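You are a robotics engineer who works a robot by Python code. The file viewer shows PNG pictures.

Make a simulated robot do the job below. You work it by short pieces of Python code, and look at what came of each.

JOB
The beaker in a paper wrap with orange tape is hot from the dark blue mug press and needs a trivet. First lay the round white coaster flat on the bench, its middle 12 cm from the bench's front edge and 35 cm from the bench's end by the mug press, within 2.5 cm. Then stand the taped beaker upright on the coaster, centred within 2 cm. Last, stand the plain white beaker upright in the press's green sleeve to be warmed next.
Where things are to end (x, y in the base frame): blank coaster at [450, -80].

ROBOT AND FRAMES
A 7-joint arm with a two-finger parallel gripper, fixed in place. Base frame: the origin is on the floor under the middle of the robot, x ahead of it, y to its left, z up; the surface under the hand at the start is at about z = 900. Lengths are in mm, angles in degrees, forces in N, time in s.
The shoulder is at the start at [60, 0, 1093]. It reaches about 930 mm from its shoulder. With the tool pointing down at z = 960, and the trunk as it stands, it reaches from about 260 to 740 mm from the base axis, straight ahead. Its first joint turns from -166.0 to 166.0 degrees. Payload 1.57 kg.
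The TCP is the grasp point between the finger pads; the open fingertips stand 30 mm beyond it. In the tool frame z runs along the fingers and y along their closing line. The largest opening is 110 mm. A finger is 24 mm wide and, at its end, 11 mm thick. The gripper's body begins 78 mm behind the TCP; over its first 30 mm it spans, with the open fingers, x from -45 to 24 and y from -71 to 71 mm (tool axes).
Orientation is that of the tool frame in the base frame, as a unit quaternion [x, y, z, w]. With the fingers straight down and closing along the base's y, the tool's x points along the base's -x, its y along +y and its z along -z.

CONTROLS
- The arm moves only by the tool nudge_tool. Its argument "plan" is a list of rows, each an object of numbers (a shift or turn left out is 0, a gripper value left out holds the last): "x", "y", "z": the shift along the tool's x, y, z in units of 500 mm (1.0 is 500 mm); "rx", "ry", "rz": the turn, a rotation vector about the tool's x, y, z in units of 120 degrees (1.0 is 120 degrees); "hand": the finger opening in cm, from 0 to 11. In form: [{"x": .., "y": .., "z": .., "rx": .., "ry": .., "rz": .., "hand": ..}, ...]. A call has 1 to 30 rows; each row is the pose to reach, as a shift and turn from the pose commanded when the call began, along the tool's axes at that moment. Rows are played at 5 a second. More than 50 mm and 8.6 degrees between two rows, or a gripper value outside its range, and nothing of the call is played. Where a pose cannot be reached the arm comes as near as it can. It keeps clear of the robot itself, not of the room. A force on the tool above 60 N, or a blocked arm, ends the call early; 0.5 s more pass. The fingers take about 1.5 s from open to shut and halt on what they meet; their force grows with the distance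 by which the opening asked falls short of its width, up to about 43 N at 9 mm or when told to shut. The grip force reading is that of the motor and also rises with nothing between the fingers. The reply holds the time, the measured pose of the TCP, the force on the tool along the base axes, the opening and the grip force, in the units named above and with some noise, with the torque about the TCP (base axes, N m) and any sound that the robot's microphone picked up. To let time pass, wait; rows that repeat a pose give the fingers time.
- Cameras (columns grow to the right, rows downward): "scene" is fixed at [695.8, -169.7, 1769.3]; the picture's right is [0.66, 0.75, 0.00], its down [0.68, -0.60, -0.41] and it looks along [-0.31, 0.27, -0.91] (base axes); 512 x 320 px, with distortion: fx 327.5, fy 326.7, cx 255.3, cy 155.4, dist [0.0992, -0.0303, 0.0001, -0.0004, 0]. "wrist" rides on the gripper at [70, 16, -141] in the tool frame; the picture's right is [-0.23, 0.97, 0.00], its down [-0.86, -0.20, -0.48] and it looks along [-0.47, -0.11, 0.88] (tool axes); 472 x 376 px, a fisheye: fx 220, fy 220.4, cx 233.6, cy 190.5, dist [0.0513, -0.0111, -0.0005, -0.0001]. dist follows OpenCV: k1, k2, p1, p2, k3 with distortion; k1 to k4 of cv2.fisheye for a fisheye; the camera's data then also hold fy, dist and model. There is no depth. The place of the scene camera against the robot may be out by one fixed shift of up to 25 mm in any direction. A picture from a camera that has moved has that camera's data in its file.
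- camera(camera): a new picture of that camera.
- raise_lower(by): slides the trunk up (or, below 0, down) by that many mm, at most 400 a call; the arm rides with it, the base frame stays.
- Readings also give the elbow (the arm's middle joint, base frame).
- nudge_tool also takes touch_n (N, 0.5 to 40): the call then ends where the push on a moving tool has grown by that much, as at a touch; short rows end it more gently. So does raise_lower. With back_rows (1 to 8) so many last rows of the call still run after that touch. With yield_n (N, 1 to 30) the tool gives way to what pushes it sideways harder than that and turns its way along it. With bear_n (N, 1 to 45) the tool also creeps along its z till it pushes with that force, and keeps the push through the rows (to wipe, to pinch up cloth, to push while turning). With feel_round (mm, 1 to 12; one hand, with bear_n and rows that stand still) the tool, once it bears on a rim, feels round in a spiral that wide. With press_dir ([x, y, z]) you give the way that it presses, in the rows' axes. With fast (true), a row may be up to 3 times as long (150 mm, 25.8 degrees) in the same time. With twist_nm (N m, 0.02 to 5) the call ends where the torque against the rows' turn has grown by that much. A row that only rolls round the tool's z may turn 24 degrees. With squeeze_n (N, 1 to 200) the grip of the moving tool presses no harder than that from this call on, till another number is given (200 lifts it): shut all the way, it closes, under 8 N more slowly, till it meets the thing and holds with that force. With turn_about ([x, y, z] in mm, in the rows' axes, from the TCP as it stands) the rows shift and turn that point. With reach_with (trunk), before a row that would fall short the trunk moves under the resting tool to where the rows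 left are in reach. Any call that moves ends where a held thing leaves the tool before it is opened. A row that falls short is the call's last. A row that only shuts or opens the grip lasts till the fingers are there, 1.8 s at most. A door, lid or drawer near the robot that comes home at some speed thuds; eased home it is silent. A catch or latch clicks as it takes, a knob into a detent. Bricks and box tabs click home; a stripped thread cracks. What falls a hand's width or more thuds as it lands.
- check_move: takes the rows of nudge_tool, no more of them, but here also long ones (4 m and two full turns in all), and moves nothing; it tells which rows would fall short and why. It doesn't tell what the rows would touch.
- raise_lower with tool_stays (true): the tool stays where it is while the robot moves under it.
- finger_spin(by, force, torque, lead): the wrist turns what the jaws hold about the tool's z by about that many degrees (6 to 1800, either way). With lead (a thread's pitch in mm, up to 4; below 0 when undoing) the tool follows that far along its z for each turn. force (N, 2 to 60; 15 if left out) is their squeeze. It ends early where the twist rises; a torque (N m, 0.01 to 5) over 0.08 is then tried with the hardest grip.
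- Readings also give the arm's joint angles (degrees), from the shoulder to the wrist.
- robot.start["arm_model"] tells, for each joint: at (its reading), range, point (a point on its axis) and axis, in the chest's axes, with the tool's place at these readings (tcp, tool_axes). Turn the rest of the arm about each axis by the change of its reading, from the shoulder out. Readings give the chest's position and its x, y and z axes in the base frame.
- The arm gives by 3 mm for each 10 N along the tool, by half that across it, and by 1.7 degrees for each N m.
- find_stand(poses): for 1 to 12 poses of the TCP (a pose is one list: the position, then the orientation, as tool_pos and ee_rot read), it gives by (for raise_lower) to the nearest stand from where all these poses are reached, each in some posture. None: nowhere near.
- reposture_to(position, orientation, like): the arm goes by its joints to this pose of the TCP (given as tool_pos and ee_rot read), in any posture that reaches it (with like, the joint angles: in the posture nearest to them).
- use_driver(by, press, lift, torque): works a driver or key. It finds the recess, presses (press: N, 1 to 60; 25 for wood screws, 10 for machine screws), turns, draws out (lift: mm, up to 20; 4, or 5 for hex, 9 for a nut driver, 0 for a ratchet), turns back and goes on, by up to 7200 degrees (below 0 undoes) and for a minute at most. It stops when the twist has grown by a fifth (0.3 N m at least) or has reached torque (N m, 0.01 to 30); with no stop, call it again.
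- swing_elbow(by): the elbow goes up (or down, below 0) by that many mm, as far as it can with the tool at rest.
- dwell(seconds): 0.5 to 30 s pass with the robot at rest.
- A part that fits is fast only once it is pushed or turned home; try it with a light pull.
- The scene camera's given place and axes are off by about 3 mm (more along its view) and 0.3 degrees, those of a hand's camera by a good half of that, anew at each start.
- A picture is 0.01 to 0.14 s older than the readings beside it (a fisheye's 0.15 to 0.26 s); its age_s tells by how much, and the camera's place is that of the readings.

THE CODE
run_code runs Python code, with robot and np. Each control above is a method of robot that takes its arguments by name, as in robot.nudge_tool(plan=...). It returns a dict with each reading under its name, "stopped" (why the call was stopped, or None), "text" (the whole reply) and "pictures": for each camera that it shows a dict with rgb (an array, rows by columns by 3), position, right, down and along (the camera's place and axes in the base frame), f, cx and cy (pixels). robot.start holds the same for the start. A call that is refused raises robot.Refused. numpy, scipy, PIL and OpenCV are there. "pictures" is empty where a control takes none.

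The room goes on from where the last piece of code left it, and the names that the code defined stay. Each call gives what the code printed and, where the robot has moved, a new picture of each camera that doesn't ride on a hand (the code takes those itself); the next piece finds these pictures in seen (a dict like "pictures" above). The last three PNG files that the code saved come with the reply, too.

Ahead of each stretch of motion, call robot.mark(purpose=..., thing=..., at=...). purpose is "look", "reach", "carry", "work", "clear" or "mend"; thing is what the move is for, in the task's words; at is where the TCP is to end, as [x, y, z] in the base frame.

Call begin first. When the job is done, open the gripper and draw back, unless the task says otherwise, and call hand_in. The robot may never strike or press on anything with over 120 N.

Request:
begin()

```text
The code runs in /workdir/runs/start0.
time_s: 0.0
tool_pos: [524.2, 139.0, 1192.7]
ee_rot: [0.0, 1.0, 0.001, 0.0]
contact_force: [0.2, -0.5, 0.4]
torque: [-0.01, 0.01, -0.02]
finger_gap: 110.0
grip_force: 0.0
joint angles: [-16.7, 22.5, -15.3, 81.3, 0.5, 91.5, 16.2]
elbow: [170.6, 35.3, 1389.2]
trunk travel left (down, up): [-500.0, 90.0]
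chest position: [-0.7, 0.0, 1093.5]
chest axes: [[1.0, 0.0004, 0.0], [-0.0004, 1.0, -0.0001], [0.0, 0.0001, 1.0]]
at 0 s; pictures: scene
```

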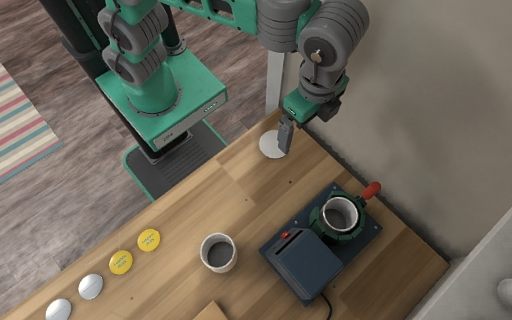

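```python
import cv2
from PIL import Image
print(robot.start.keys())
print({k:v for k,v in robot.start.items() if k not in('pictures',)})
s=robot.start['pictures']['scene']
print({k:v for k,v in s.items() if k!='rgb'})
Image.fromarray(s['rgb']).resize((1536,960),Image.BICUBIC).save('scene0.png')
w=robot.camera(camera='wrist')['pictures']['wrist']
print({k:v for k,v in w.items() if k!='rgb'})
Image.fromarray(w['rgb']).resize((1416,1128),Image.BICUBIC).save('w0.png')
```

```text
dict_keys(['stopped', 'text', 'time_s', 'tool_pos', 'ee_rot', 'contact_force', 'torque', 'finger_gap', 'grip_force', 'joint angles', 'elbow', 'trunk travel left (down, up)', 'chest position', 'chest axes', 'pictures', 'arm_model'])
{'stopped': None, 'text': 'time_s: 0.0\ntool_pos: [524.2, 139.0, 1192.7]\nee_rot: [0.0, 1.0, 0.001, 0.0]\ncontact_force: [0.2, -0.5, 0.4]\ntorque: [-0.01, 0.01, -0.02]\nfinger_gap: 110.0\ngrip_force: 0.0\njoint angles: [-16.7, 22.5, -15.3, 81.3, 0.5, 91.5, 16.2]\nelbow: [170.6, 35.3, 1389.2]\ntrunk travel left (down, up): [-500.0, 90.0]\nchest position: [-0.7, 0.0, 1093.5]\nchest axes: [[1.0, 0.0004, 0.0], [-0.0004, 1.0, -0.0001], [0.0, 0.0001, 1.0]]', 'time_s': 0.0, 'tool_pos': [524.2, 139.0, 1192.7], 'ee_rot': [0.0, 1.0, 0.001, 0.0], 'contact_force': [0.2, -0.5, 0.4], 'torque': [-0.01, 0.01, -0.02], 'finger_gap': 110.0, 'grip_force': 0.0, 'joint angles': [-16.7, 22.5, -15.3, 81.3, 0.5, 91.5, 16.2], 'elbow': [170.6, 35.3, 1389.2], 'trunk travel left (down, up)': [-500.0, 90.0], 'chest position': [-0.7, 0.0, 1093.5], 'chest axes': [[1.0, 0.0004, 0.0], [-0.0004, 1.0, -0.0001], [0.0, 0.0001, 1.0]], 'arm_model': {'at': [-16.73, 22.48, -15.28, 81.31, 0.49, 91.48, 16.21], 'range': [[-164.0, 164.0], [-84.0, 118.0], [-26.0, 95.0], [2.0, 147.0], [-84.0, 84.0], [-115.0, 115.0],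 [-172.0, 172.0]], 'point': [[60.0, -0.1, -164.0], [60.0, -0.1, 0.1], [117.3, 17.1, 144.6], [171.3, 33.3, 295.1], [450.8, 117.3, 339.9], [524.9, 138.9, 341.9], [524.9, 138.9, 271.9]], 'axis': [[0.0, 0.0001, -1.0], [-0.2878, 0.9577, 0.0001], [-0.2878, 0.9577, 0.0001], [-0.2878, 0.9577, 0.0001], [0.025, 0.0076, -0.9997], [-0.2797, 0.9601, 0.0003], [0.0003, 0.0004, -1.0]], 'slides': [False, False, False, False, False, False, False], 'tcp': [525.0, 139.0, 98.9], 'tool_axes': [[-1.0, -0.0004, -0.0003], [-0.0004, 1.0, 0.0004], [0.0003, 0.0004, -1.0]]}}
{'position': array([ 695.8, -169.7, 1769.3]), 'right': array([0.6625, 0.7491, 0.    ]), 'down': array([ 0.6841, -0.605 , -0.4075]), 'along': array([-0.3052,  0.27  , -0.9132]), 'f': 327.5, 'cx': 255.3, 'cy': 155.4, 'fy': 326.7, 'dist': array([ 0.0992, -0.0303,  0.0001, -0.0004,  0.    ]), 'model': 'radial', 'age_s': 0.046}
{'position': array([ 457.3,  156.1, 1332.5]), 'right': array([0.2269, 0.9739, 0.0018]), 'down': array([ 0.8551, -0.2001,  0.4783]), 'along': array([ 0.4662, -0.107 , -0.8782]), 'f': 220.0, 'cx': 233.6, 'cy': 190.5, 'fy': 220.4, 'dist': array([ 0.0513, -0.0111, -0.0005, -0.0001]), 'model': 'fisheye', 'age_s': 0.206}
at 0 s; pictures: scene0.png, w0.png
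```

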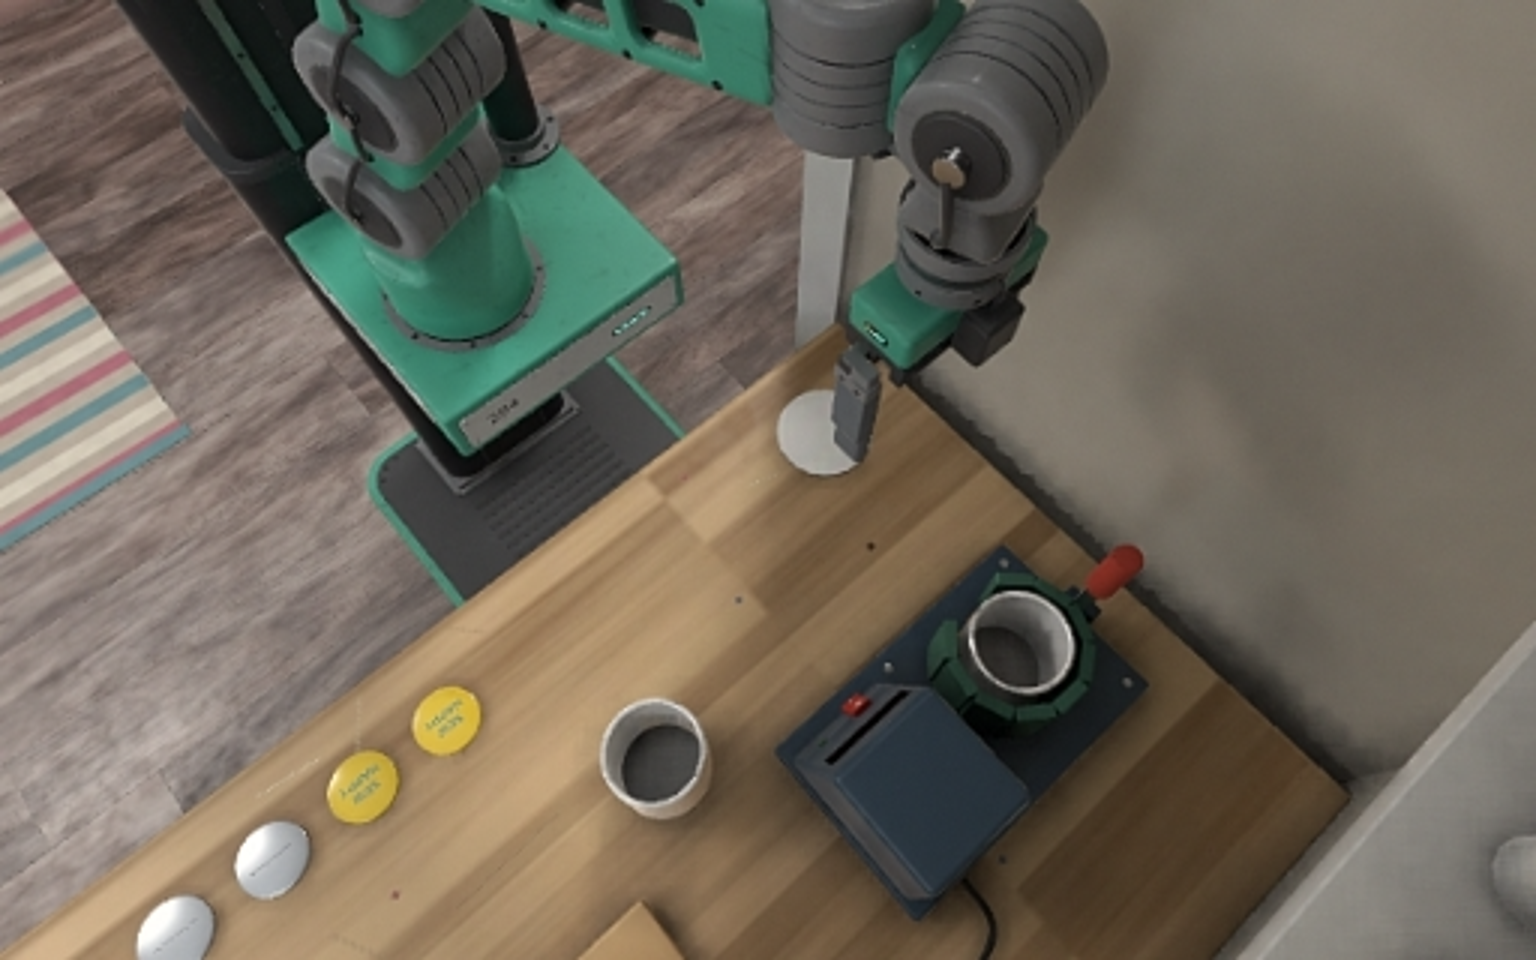

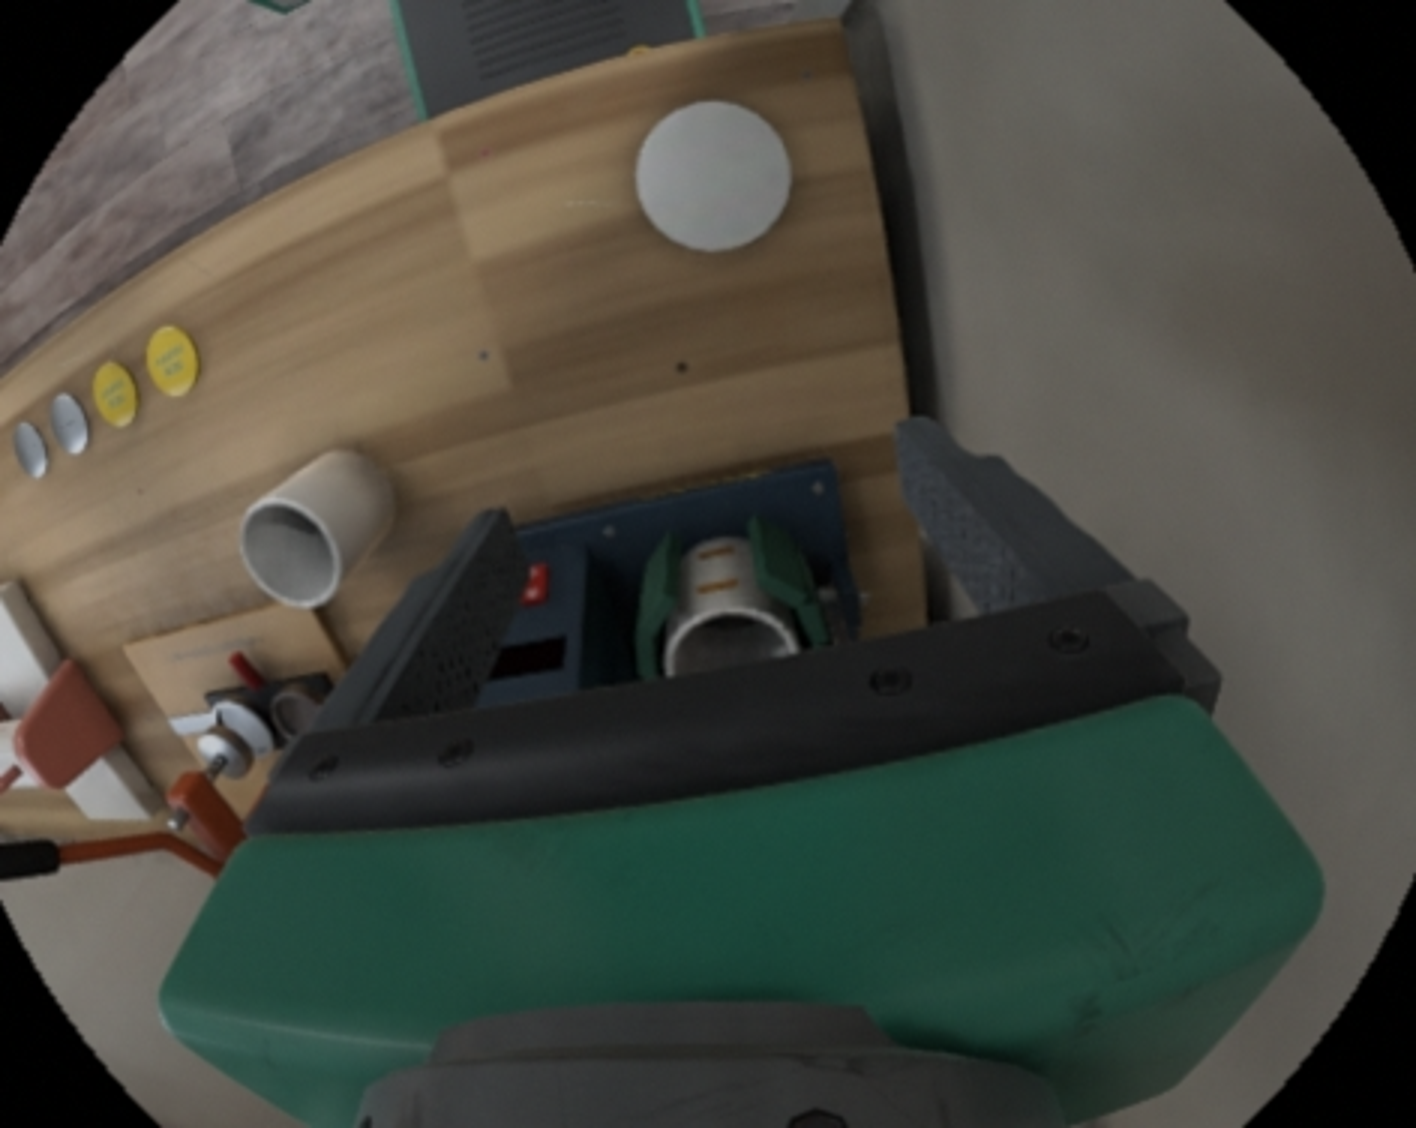

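```python
from scipy.spatial.transform import Rotation as R
def Kof(c): return np.array([[c['f'],0,c['cx']],[0,c['fy'],c['cy']],[0,0,1.]])
def Mof(c): return np.array([c['right'],c['down'],c['along']]).T
def ray(c,uv):
    uv=np.array(uv,float).reshape(-1,1,2)
    if c['model']=='fisheye': n=cv2.fisheye.undistortPoints(uv,Kof(c),np.array(c['dist'],float))
    else: n=cv2.undistortPoints(uv,Kof(c),np.array(c['dist'],float))
    n=n.reshape(-1,2); d=np.c_[n,np.ones(len(n))]@Mof(c).T
    return d/np.linalg.norm(d,axis=1)[:,None]
def onz(c,uv,z):
    d=ray(c,uv); t=(z-c['position'][2])/d[:,2]
    return c['position']+d*t[:,None]
def proj(c,P):
    P=(np.array(P,float).reshape(-1,3)-c['position'])@Mof(c)
    if c['model']=='fisheye':
        r=np.hypot(P[:,0],P[:,1]); th=np.arctan2(r,P[:,2]); k=c['dist']
        td=th*(1+k[0]*th**2+k[1]*th**4+k[2]*th**6+k[3]*th**8)
        return np.c_[c['f']*td*P[:,0]/r+c['cx'],c['fy']*td*P[:,1]/r+c['cy']]
    return cv2.projectPoints(P,np.zeros(3),np.zeros(3),Kof(c),np.array(c['dist'],float))[0].reshape(-1,2)
def tri(obs):
    A=np.zeros((3,3));b=np.zeros(3)
    for c,uv in obs:
        d=ray(c,uv)[0];M=np.eye(3)-np.outer(d,d);A+=M;b+=M@c['position']
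    p=np.linalg.solve(A,b)
    return p,[float(np.linalg.norm(np.cross(p-c['position'],ray(c,uv)[0]))) for c,uv in obs]
def crop(c,x0,y0,x1,y1,k,name,curves=(),grid=True,gain=1):
    im=np.array(Image.fromarray(c['rgb']).crop((x0,y0,x1,y1)).resize(((x1-x0)*k,(y1-y0)*k),Image.BICUBIC)).copy()
    if gain!=1: im=(255*(im/255.)**(1/gain)).astype(np.uint8)
    if grid:
        for x in range((x0//10+1)*10,x1,10):
            X=int((x-x0+.5)*k);cv2.line(im,(X,0),(X,8),(255,255,0),1);cv2.putText(im,str(x),(X-12,22),0,.4,(255,255,0),1)
        for y in range((y0//10+1)*10,y1,10):
            Y=int((y-y0+.5)*k);cv2.line(im,(0,Y),(8,Y),(255,255,0),1);cv2.putText(im,str(y),(10,Y+4),0,.4,(255,255,0),1)
    cols=[(255,0,0),(0,255,255),(255,0,255),(0,255,0),(255,128,0),(60,60,255)]
    for i,P in enumerate(curves):
        for u,v in proj(c,P):
            cv2.circle(im,(int(round((u-x0+.5)*k)),int(round((v-y0+.5)*k))),1,cols[i%6],-1)
    Image.fromarray(im).save(name)
def circ(x,y,z,r,n=60):
    a=np.linspace(0,2*np.pi,n,endpoint=False);return np.c_[x+r*np.cos(a),y+r*np.sin(a),np.full(n,z)]
s0=s;w0=w
f=lambda u,v:((u+.5)/3-.5,(v+.5)/3-.5)
np.set_printoptions(precision=1,suppress=True)
for nm,a,b in [('dark dot',(870,546),(682,367)),('blue dot',(738,600),(484,355)),('screw1',(1004,563),(818,488)),('screw2',(888,667),(609,531)),('red sw',(855,705),(536,583)),('plain rim',(653,752),(291,552)),('coaster',(822,432),(713,176))]:
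    print(nm,tri([(s0,f(*a)),(w0,f(*b))]),onz(s0,f(*a),900),onz(w0,f(*b),900))
print(onz(s0,[f(0,955),f(460,608),f(838,325),f(1348,797),f(910,390)],900))
print(onz(w0,[f(425,121),f(840,20),f(910,410),f(0,385)],900))
crop(s0,290,160,400,270,9,'a.png',gain=1.4)
crop(w0,190,140,310,240,9,'b.png',gain=1.4)
crop(w0,190,10,300,100,9,'c.png')
```

```text
dark dot (array([532.2, 118.1, 881.3]), [8.772844175676573, 8.772844175676376]) [[529.6 105.9 900. ]] [[535.3 125.4 900. ]]
blue dot (array([488.6, -13. , 877.6]), [7.4492284285241, 7.449228428524134]) [[487.4 -20.5 900. ]] [[493.   -0.7 900. ]]
screw1 (array([628.3, 189.9, 913.2]), [8.970653159178111, 8.970653159178212]) [[622.9 186.9 900. ]] [[639.5 198.8 900. ]]
screw2 (array([627.9,  42.6, 910.2]), [8.156969995960555, 8.15696999596051]) [[621.4  39.1 900. ]] [[638.2  45.6 900. ]]
red sw (array([636.5,  -8.4, 948.4]), [9.142778849589897, 9.142778849589696]) [[626.   -5.6 900. ]] [[666.9 -22.4 900. ]]
plain rim (array([ 560.9, -158.6,  977.7]), [7.486984432851424, 7.486984432851303]) [[ 540.3 -161.4  900. ]] [[ 591.  -221.9  900. ]]
coaster (array([411. , 168.4, 872.3]), [8.800039212398099, 8.800039212398055]) [[412.7 153.1 900. ]] [[420.5 172.5 900. ]]
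[[ 324.5 -615.4  900. ]
 [ 326.4 -212.   900. ]
 [ 333.1  249.2  900. ]
 [ 941.   247.   900. ]
 [ 436.6  250.9  900. ]]
[[ 331.7    6.8  900. ]
 [ 335.8  271.1  900. ]
 [ 596.   271.2  900. ]
 [ 335.2 -504.3  900. ]]
at 0 s; pictures: a.png, b.png, c.png
```

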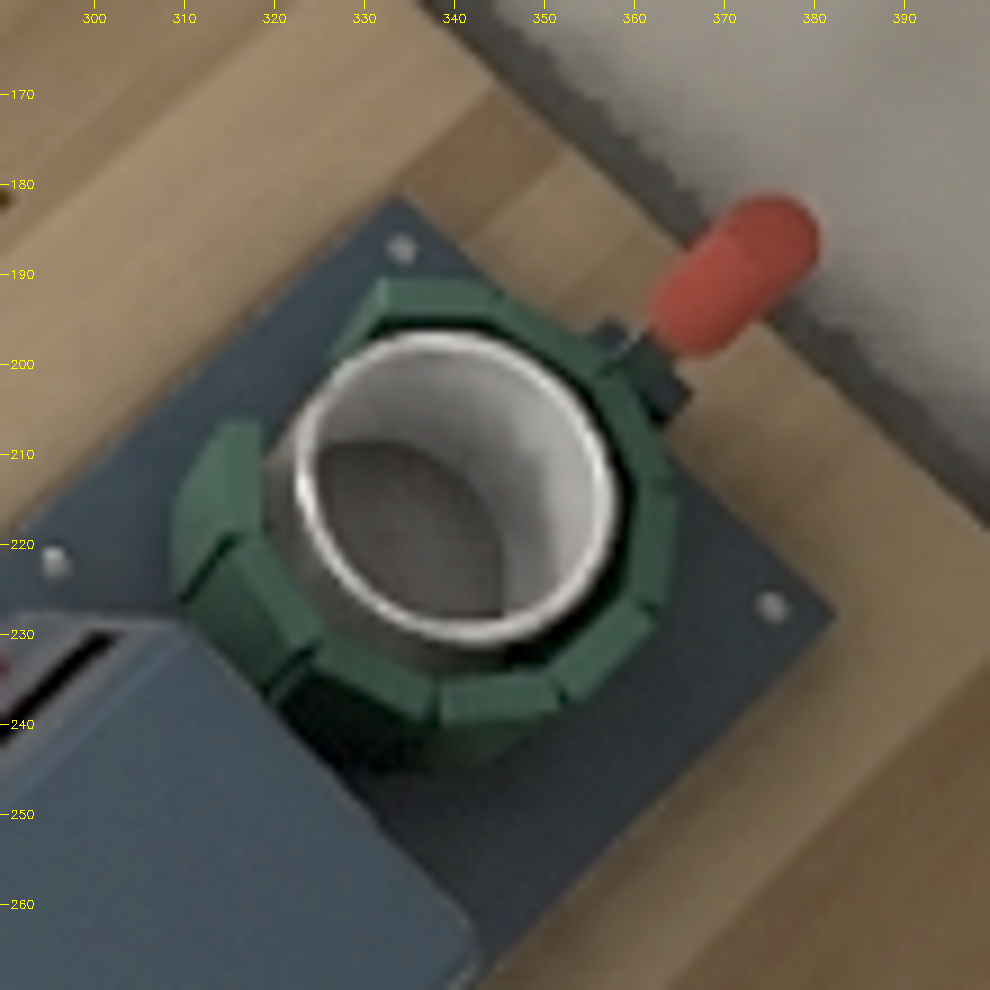

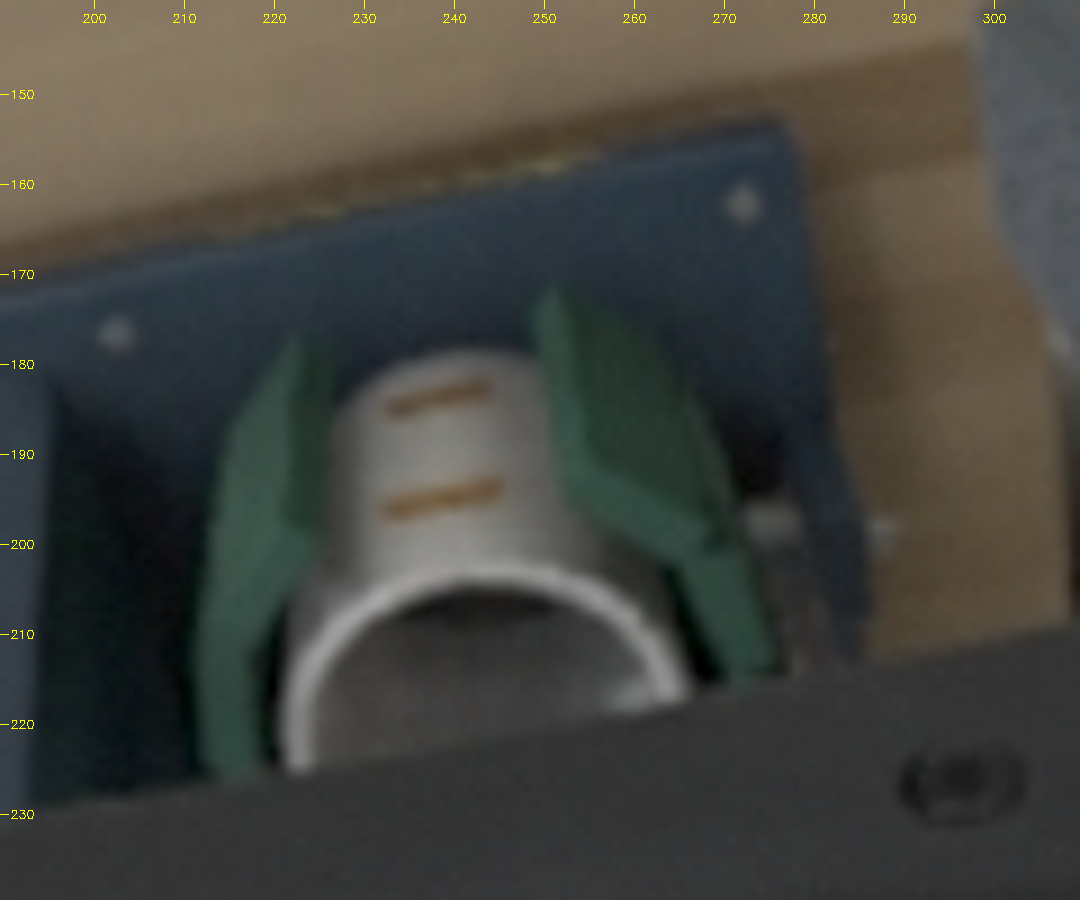

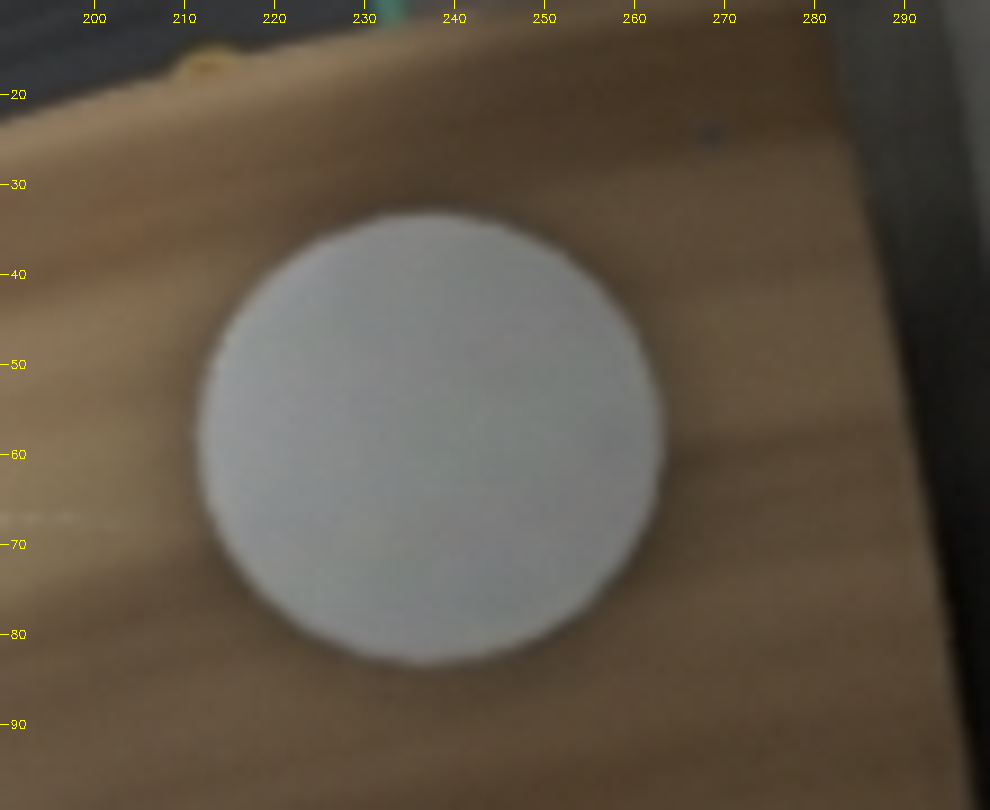

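```python
from scipy.optimize import least_squares
from scipy.ndimage import map_coordinates
def samp(c,uv,ch=None):
    g=c['rgb'].astype(float); g=g.mean(2) if ch is None else (ch(g) if callable(ch) else g[...,ch])
    return map_coordinates(g,[uv[...,1],uv[...,0]],order=3,mode='nearest')
def edgepts(c,x,y,z,r,dr=8,mode='edge',ch=2,amask=None,n=72):
    out=[]
    for a in np.linspace(0,2*np.pi,n,endpoint=False):
        if amask is not None and not amask(np.degrees(a)): continue
        rr=np.linspace(r-dr,r+dr,81)
        uv=proj(c,np.c_[x+rr*np.cos(a),y+rr*np.sin(a),np.full(81,z)])
        v=samp(c,uv,ch)
        i=np.argmin(np.gradient(v)) if mode=='edge' else np.argmax(v)
        if 2<i<78: out.append(uv[i])
    return np.array(out)
def fitc(P):
    r=least_squares(lambda p:np.hypot(P[:,0]-p[0],P[:,1]-p[1])-p[2],[*P[:,:2].mean(0),40],loss='soft_l1',f_scale=.5)
    return r.x,np.median(abs(r.fun))
e=edgepts(w0,420.5,172.5,905,47)
for z in (900,905,910): print('coaster',z,fitc(onz(w0,e,z)))
pairs=[((870,546),(682,367),900),((738,600),(484,355),900),((1004,563),(818,488),None),((888,667),(609,531),None),((855,705),(536,583),None),((447,720),(172,360),None),((362,787),(115,394),None),((272,860),(70,423),None),((395,895),(141,491),900),((684,478),(486,152),900)]
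def sh(c,d): c=dict(c);c['position']=c['position']+d;return c
def res(d):
    c=sh(s0,d);o=[]
    for a,b,z in pairs:
        if z: o+=list((onz(c,f(*a),z)-onz(w0,f(*b),z))[0,:2])
        else:
            d1=ray(c,f(*a))[0];d2=ray(w0,f(*b))[0];n=np.cross(d1,d2);o.append((c['position']-w0['position'])@n/np.linalg.norm(n))
    return np.array(o)
r=least_squares(res,[0,0,0.]);print(r.x,r.fun);SH=r.x
S0=sh(s0,SH)
for a,b,z in pairs: print(tri([(S0,f(*a)),(w0,f(*b))]))
print('plain',tri([(S0,f(653,752)),(w0,f(291,552))]))
crop(s0,190,220,250,285,14,'a.png')
crop(w0,70,140,140,210,14,'b.png')
```

```text
coaster 900 (array([420.2, 172.5,  47.3]), np.float64(0.16090373641004518))
coaster 905 (array([420.6, 172.3,  46.7]), np.float64(0.15903995057047737))
coaster 910 (array([421.1, 172.1,  46.2]), np.float64(0.1571764284258279))
[ 4.9 20.6 -4. ] [-0.1 -0.2  0.2  0.2 -0.1 -1.2  1.  -0.6  0.6  1.1 -0.6  0.2  1.2 -0.3]
(array([535.2, 125.4, 899.9]), [0.0811618026490641, 0.08116180264899688])
(array([493.1,  -0.6, 900.1]), [0.1323941475519061, 0.1323941475519056])
(array([630. , 196.6, 922.7]), [0.05948052077036358, 0.05948052077028869])
(array([628.3,  52.3, 924.8]), [0.6177895575610822, 0.6177895575609702])
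(array([636.5,   2.9, 961.9]), [0.4792260704255993, 0.4792260704256251])
(array([ 408.9, -253.9,  903.6]), [0.31611977765675375, 0.31611977765663685])
(array([ 408.7, -334.1,  903.6]), [0.3004667618734376, 0.30046676187355964])
(array([ 408.3, -414.7,  900.3]), [0.5564066831355784, 0.5564066831355238])
(array([ 494.9, -357.8,  900.5]), [0.24430589474782582, 0.24430589474775652])
(array([366.3,  39.8, 898.6]), [0.5038255731590306, 0.5038255731590155])
plain (array([ 562.5, -141.6,  992. ]), [0.16175465651436133, 0.16175465651459636])
at 0 s; pictures: a.png, b.png
```

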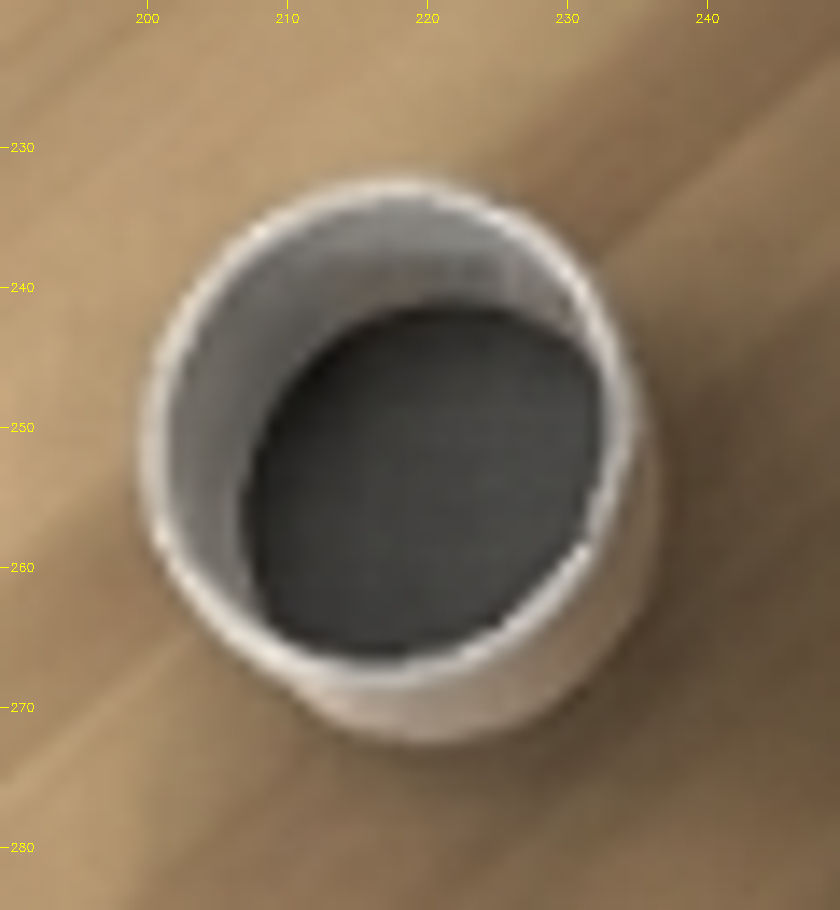

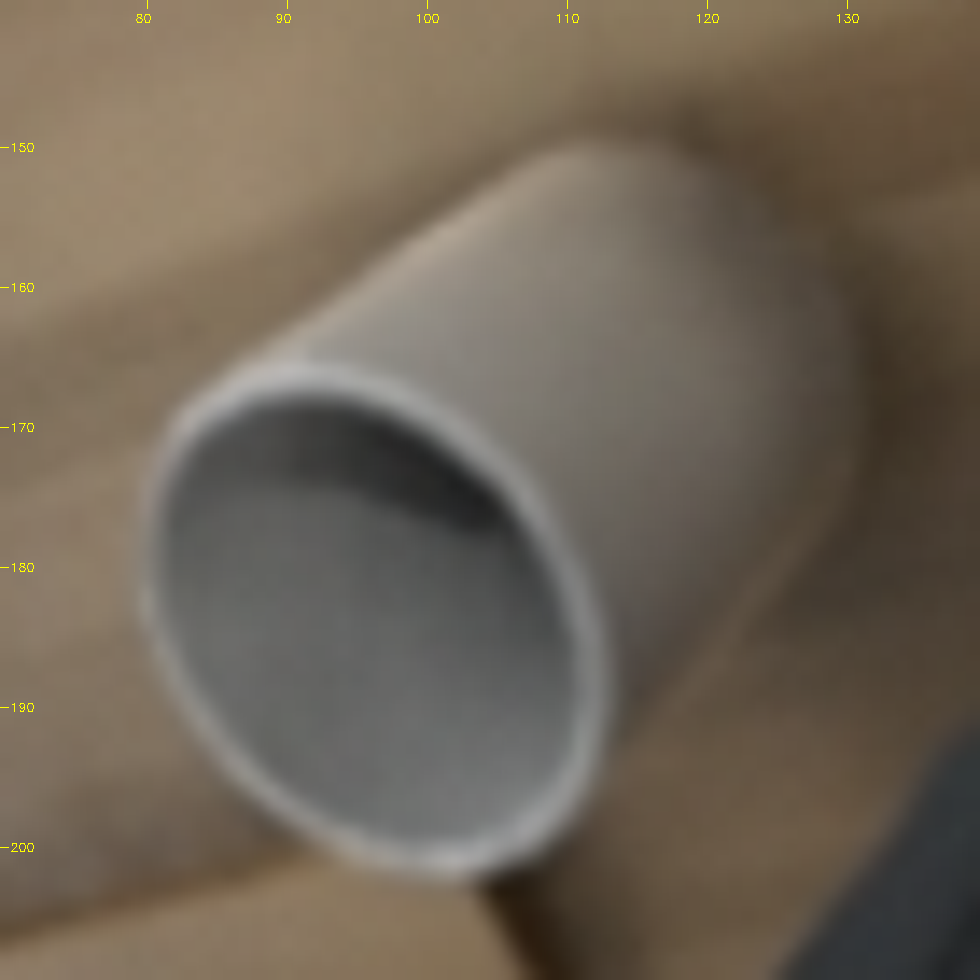

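```python
def fit3(obs,p0):
    def rs(p): return np.concatenate([np.hypot(*(onz(c,e,p[2])[:,:2]-p[:2]).T)-p[3] for c,e in obs])
    r=least_squares(rs,p0,loss='soft_l1',f_scale=.5);return r.x,np.median(abs(r.fun))
e1=edgepts(S0,562.5,-141.6,992,38,mode='ridge');e2=edgepts(w0,562.5,-141.6,992,38,mode='ridge')
pb,_=fit3([(S0,e1),(w0,e2)],[562,-141,992,38]);print('plain',pb,_)
print(onz(S0,(340,213.5),1020))
c=onz(S0,(340,213.5),1020)[0]
e3=edgepts(S0,*c,38,mode='ridge');e4=edgepts(w0,*c,38,mode='ridge',amask=lambda a:100<a<260)
tb,_=fit3([(S0,e3),(w0,e4)],[*c,38]);print('taped',tb,_)
e5=edgepts(S0,420.6,172.3,905,47,amask=lambda a:150<a<350)
print('coaster',fit3([(S0,e5),(w0,e)],[420,172,905,47]))
# sleeve corners
print(tri([(S0,(332,190.5)),(w0,(253.5,191))]), tri([(S0,(318.5,206.5)),(w0,(225,200))]),tri([(S0,(314.5,206.5)),(w0,(222,197))]))
crop(S0,290,160,400,270,9,'a.png',gain=1.4,curves=[circ(*tb),circ(tb[0],tb[1],995,48),circ(tb[0],tb[1],995,58),circ(tb[0],tb[1],930,36)])
crop(w0,190,140,310,240,9,'b.png',gain=1.4,curves=[circ(*tb),circ(tb[0],tb[1],995,48),circ(tb[0],tb[1],995,58),circ(tb[0],tb[1],925,40)])
crop(w0,70,140,140,210,14,'c.png',curves=[circ(*pb),circ(pb[0],pb[1],900,40)])
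```

```text
plain [ 561.9 -142.1  995.2   37.5] 0.23766969822505857
[[ 689.4  119.8 1020. ]]
taped [ 688.3  120.9 1017.1   37.5] 0.19255630156403214
coaster (array([421. , 172.4, 906.1,  46.5]), np.float64(0.33730840293013387))
(array([ 638.4,  150. , 1009. ]), [1.2341816658203566, 1.2341816658203035]) (array([ 644.7,   98.3, 1008. ]), [0.5692059102071864, 0.5692059102073406]) (array([ 638.9,   93.3, 1004.5]), [0.53698535934574, 0.5369853593458553])
at 0 s; pictures: a.png, b.png, c.png
```

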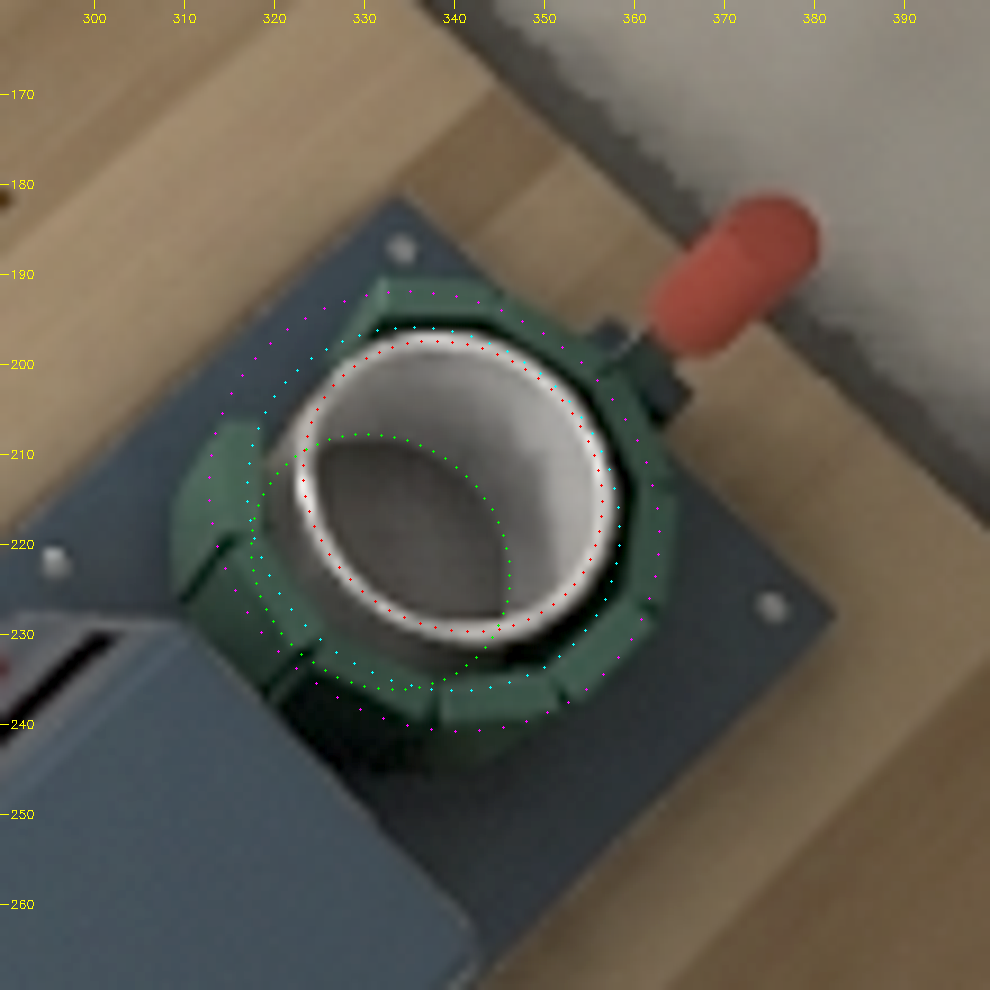

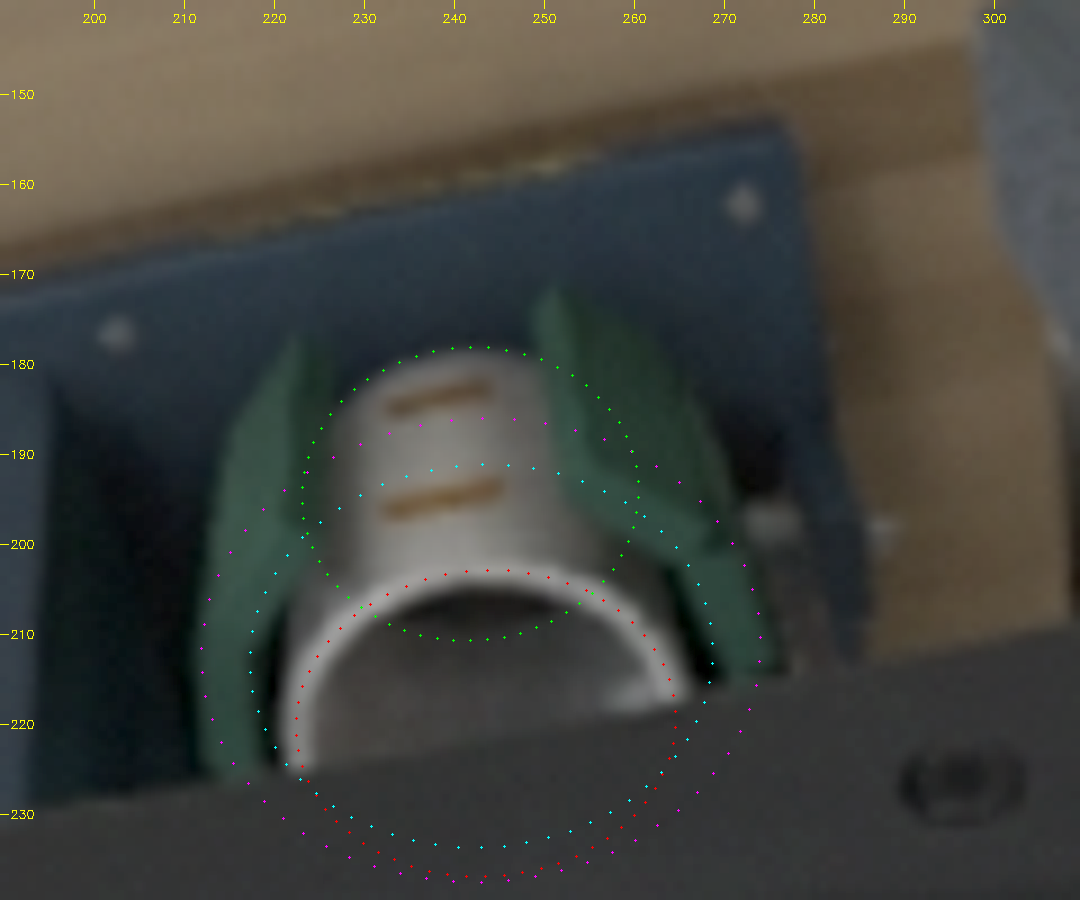

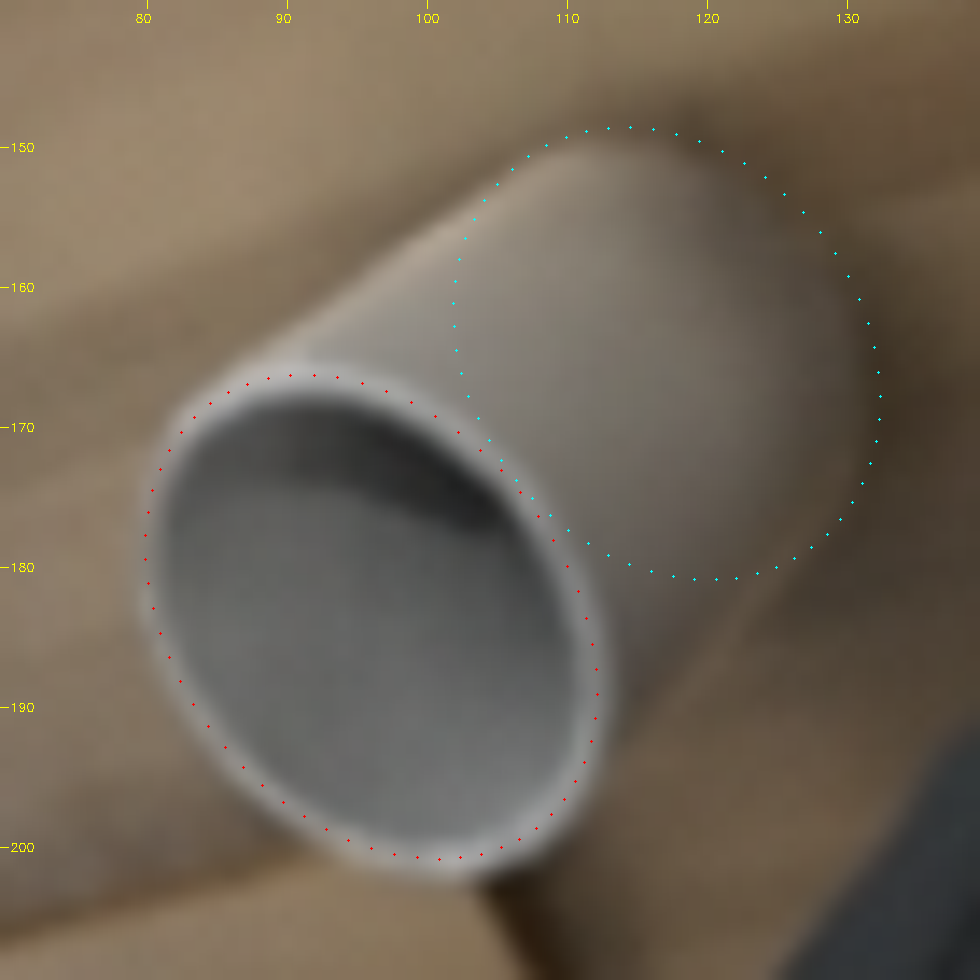

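```python
crop(w0,240,0,330,60,12,'a.png',gain=1.4)
crop(S0,250,0,390,170,7,'b.png',gain=1.3)
print(onz(w0,[f(845,15),f(858,2),f(800,5)],0))
def ony(c,uv,y):
    d=ray(c,uv); t=(y-c['position'][1])/d[:,1]
    return c['position']+d*t[:,None]
print(ony(S0,[f(805,160),f(855,160),f(797,340),f(840,320)],290))
def onx(c,uv,x):
    d=ray(c,uv); t=(x-c['position'][0])/d[:,0]
    return c['position']+d*t[:,None]
for z in (1020,1050,1080,1110): print(onz(S0,[(375,186),(366,194)],z))
print('wrist bracket',onx(S0,[f(1045,240),f(1100,30)],524))
def Rt(yaw): return R.from_euler('z',yaw,degrees=True)*R.from_quat([0,1,0,0])
print(Rt(90).as_matrix())
P=[[421,172,931,*Rt(0).as_quat()],[450,-80,931,*Rt(0).as_quat()],[651,121,1005,*Rt(90).as_quat()],[651,121,1130,*Rt(90).as_quat()],[412,-80,990,*Rt(90).as_quat()],[524,-142,985,*Rt(90).as_quat()]]
print(robot.find_stand(poses=[[float(v) for v in p] for p in P])['text'])
```

```text
[[ 73.8 522.3   0. ]
 [ 49.9 553.5   0. ]
 [ 41.4 442.4   0. ]]
[[ 256.6  290.  1055.6]
 [ 316.5  290.  1106.5]
 [ 258.9  290.   747.9]
 [ 322.5  290.   866.4]]
[[ 698.4  230.6 1020. ]
 [ 697.6  199.7 1020. ]]
[[ 698.5  215.3 1050. ]
 [ 697.7  185.7 1050. ]]
[[ 698.6  200.  1080. ]
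 [ 697.8  171.7 1080. ]]
[[ 698.7  184.8 1110. ]
 [ 698.   157.6 1110. ]]
wrist bracket [[ 524.   245.7 1241.7]
 [ 524.   210.3 1426.4]]
[[-0. -1.  0.]
 [-1.  0.  0.]
 [-0.  0. -1.]]
by: None
at 0 s; pictures: scene, a.png, b.png
```

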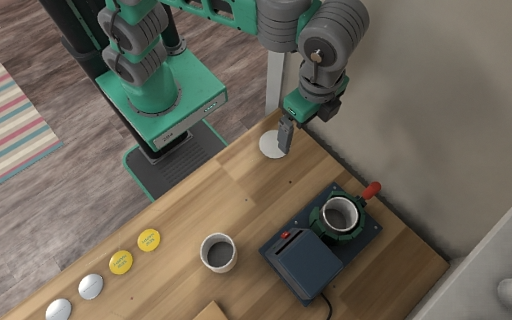

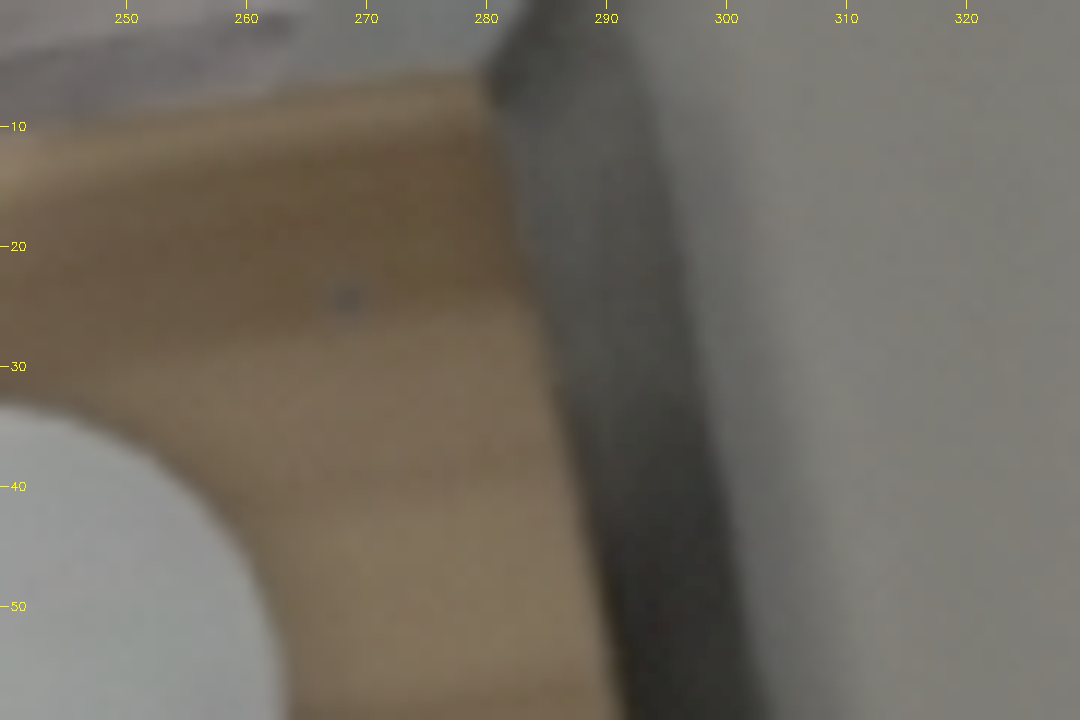

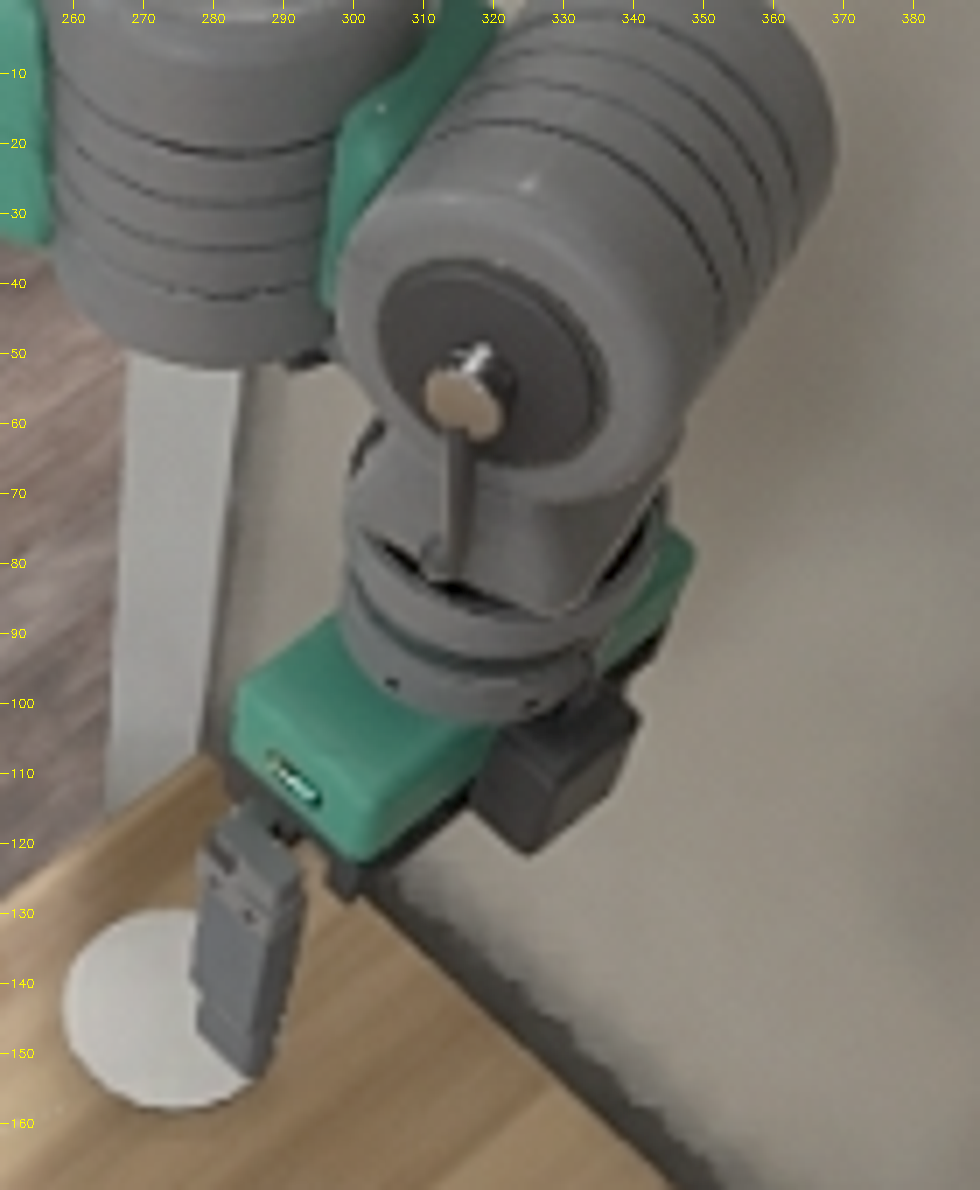

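```python
print(onz(S0,[(265,110),(267.5,52)],0),onz(w0,[(263,5),(266,0)],0))
for p in P: print(np.array(p[:3]),robot.find_stand(poses=[[float(v) for v in p]])['text'])
for p in P: print(np.array(p[:3]),robot.find_stand(poses=[[float(v) for v in [*p[:3],*Rt(-90).as_quat()]]])['text'])
cmdP=np.array(robot.start['tool_pos']);cmdR=R.from_quat(robot.start['ee_rot'])
def row(p,Rr,hand=None,P0=None,R0=None):
    P0=cmdP if P0 is None else P0;R0=cmdR if R0 is None else R0
    d=R0.inv().apply(np.array(p,float)-P0)/500;rv=(R0.inv()*Rr).as_rotvec(degrees=True)/120
    o=dict(x=d[0],y=d[1],z=d[2],rx=rv[0],ry=rv[1],rz=rv[2]);o={k:float(v) for k,v in o.items()}
    if hand is not None:o['hand']=float(hand)
    return o
print(robot.check_move(plan=[row(p[:3],R.from_quat(p[3:])) for p in P])['text'])
```

```text
[[ -83.4  625.9   -0. ]
 [-412.4  946.3    0. ]] [[ 60.9 418.6   0. ]
 [ 32.9 442.4   0. ]]
[421 172 931] by: 0.0
[450 -80 931] by: 0.0
[ 651  121 1005] by: 0.0
[ 651  121 1130] by: None
[412 -80 990] by: 0.0
[ 524 -142  985] by: 0.0
[421 172 931] by: 0.0
[450 -80 931] by: 0.0
[ 651  121 1005] by: 0.0
[ 651  121 1130] by: None
[412 -80 990] by: 0.0
[ 524 -142  985] by: 0.0
every row is in reach
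at 0 s; pictures: scene
```

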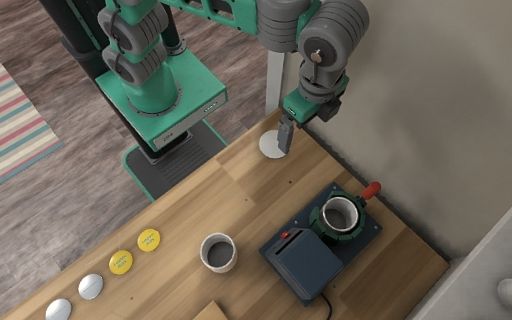

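```python
from scipy.spatial.transform import Slerp
last=robot.start
def pose(): return np.array(last['tool_pos'],float),R.from_quat(last['ee_rot'])
def show(r):
    print({k:r.get(k) for k in('stopped','time_s','tool_pos','ee_rot','contact_force','torque','finger_gap','grip_force','joint angles','chest position')})
    ex=[l for l in r['text'].split('\n') if not l.split(':')[0] in('time_s','tool_pos','ee_rot','contact_force','torque','finger_gap','grip_force','joint angles','chest position','chest axes','elbow','trunk travel left (down, up)')]
    if ex: print(ex)
def rounded(pts,rad):
    pts=[np.array(p,float) for p in pts];out=[pts[0]]
    rad=list(rad) if hasattr(rad,'__len__') else [rad]*len(pts)
    for i in range(1,len(pts)-1):
        a,b,c=pts[i-1:i+2];la=np.linalg.norm(b-a);lc=np.linalg.norm(c-b)
        ra=min(rad[i-1],la*(1 if i==1 else .5));rc=min(rad[i-1],lc*(1 if i==len(pts)-2 else .5))
        p=b+(a-b)*ra/la;q=b+(c-b)*rc/lc
        for t in np.linspace(0,1,20): out.append((1-t)**2*p+2*t*(1-t)*b+t*t*q)
    out.append(pts[-1]);return np.array(out)
def prof(n,ramp=3):
    v=np.minimum(1,np.minimum(np.arange(n)+.7,n-1-np.arange(n)+.5)/ramp);return np.cumsum(v)/v.sum()
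def mkpath(pts,Rend=None,hand=None,step=42,rad=50,rspan=(0,1),hspan=(0,1),hand0=None):
    P0,R0=pose();Rend=R0 if Rend is None else Rend
    C=rounded([P0]+list(pts),rad);L=np.r_[0,np.cumsum(np.linalg.norm(np.diff(C,axis=0),axis=1))]
    ang=np.degrees((R0.inv()*Rend).magnitude());sl=Slerp([0,1],R.concatenate([R0,Rend]))
    for n in range(2,31):
        s=prof(n);sr=np.clip((s-rspan[0])/(rspan[1]-rspan[0]),0,1)
        if np.diff(np.r_[0,s]).max()*L[-1]<=step and np.diff(np.r_[0,sr]).max()*ang<=8.4:break
    else: raise Exception('too long')
    rows=[];W=[]
    for a,b in zip(s,sr):
        p=np.array([np.interp(a*L[-1],L,C[:,k]) for k in range(3)]);W.append(p)
        h=hand
        if hand is not None and hand0 is not None: h=hand0+(hand-hand0)*np.clip((a-hspan[0])/(hspan[1]-hspan[0]),0,1)
        rows.append(row(p,sl(b),h,P0,R0))
    return rows,np.array(W)
def run(rows,**kw):
    global last
    last=robot.nudge_tool(plan=rows,**kw);show(last);return last
def wpic(name='w.png',k=3):
    w=robot.camera(camera='wrist')['pictures']['wrist'];Image.fromarray(w['rgb']).resize((472*k,376*k),Image.BICUBIC).save(name);return w
for z in (1100,1110,1120): print(z,robot.find_stand(poses=[[651,121,z,*map(float,Rt(90).as_quat())]])['text'])
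robot.mark(purpose='reach',thing='round white coaster',at=[421,172,931])
rows,W=mkpath([[421,172.4,1040],[421,172.4,965]],Rt(0),11,rad=70)
run(rows);w1=wpic();print(w1['position'])
```

```text
1100 by: 0.0
1110 by: None
1120 by: None
{'stopped': None, 'time_s': 2.2, 'tool_pos': [422.4, 170.2, 963.7], 'ee_rot': [0.0, 1.0, 0.001, 0.0], 'contact_force': [0.2, 0.3, 0.0], 'torque': [-0.01, 0.01, 0.01], 'finger_gap': 110.0, 'grip_force': 0.0, 'joint angles': [-25.4, 8.2, -0.1, 118.4, 0.0, 53.5, 25.4], 'chest position': [-0.7, -0.1, 1093.5]}
["joints allow a turn about the tool's z of: [140.0, -190.0]"]
[ 353.1  188.  1104.7]
at 2 s; pictures: scene, w.png
```

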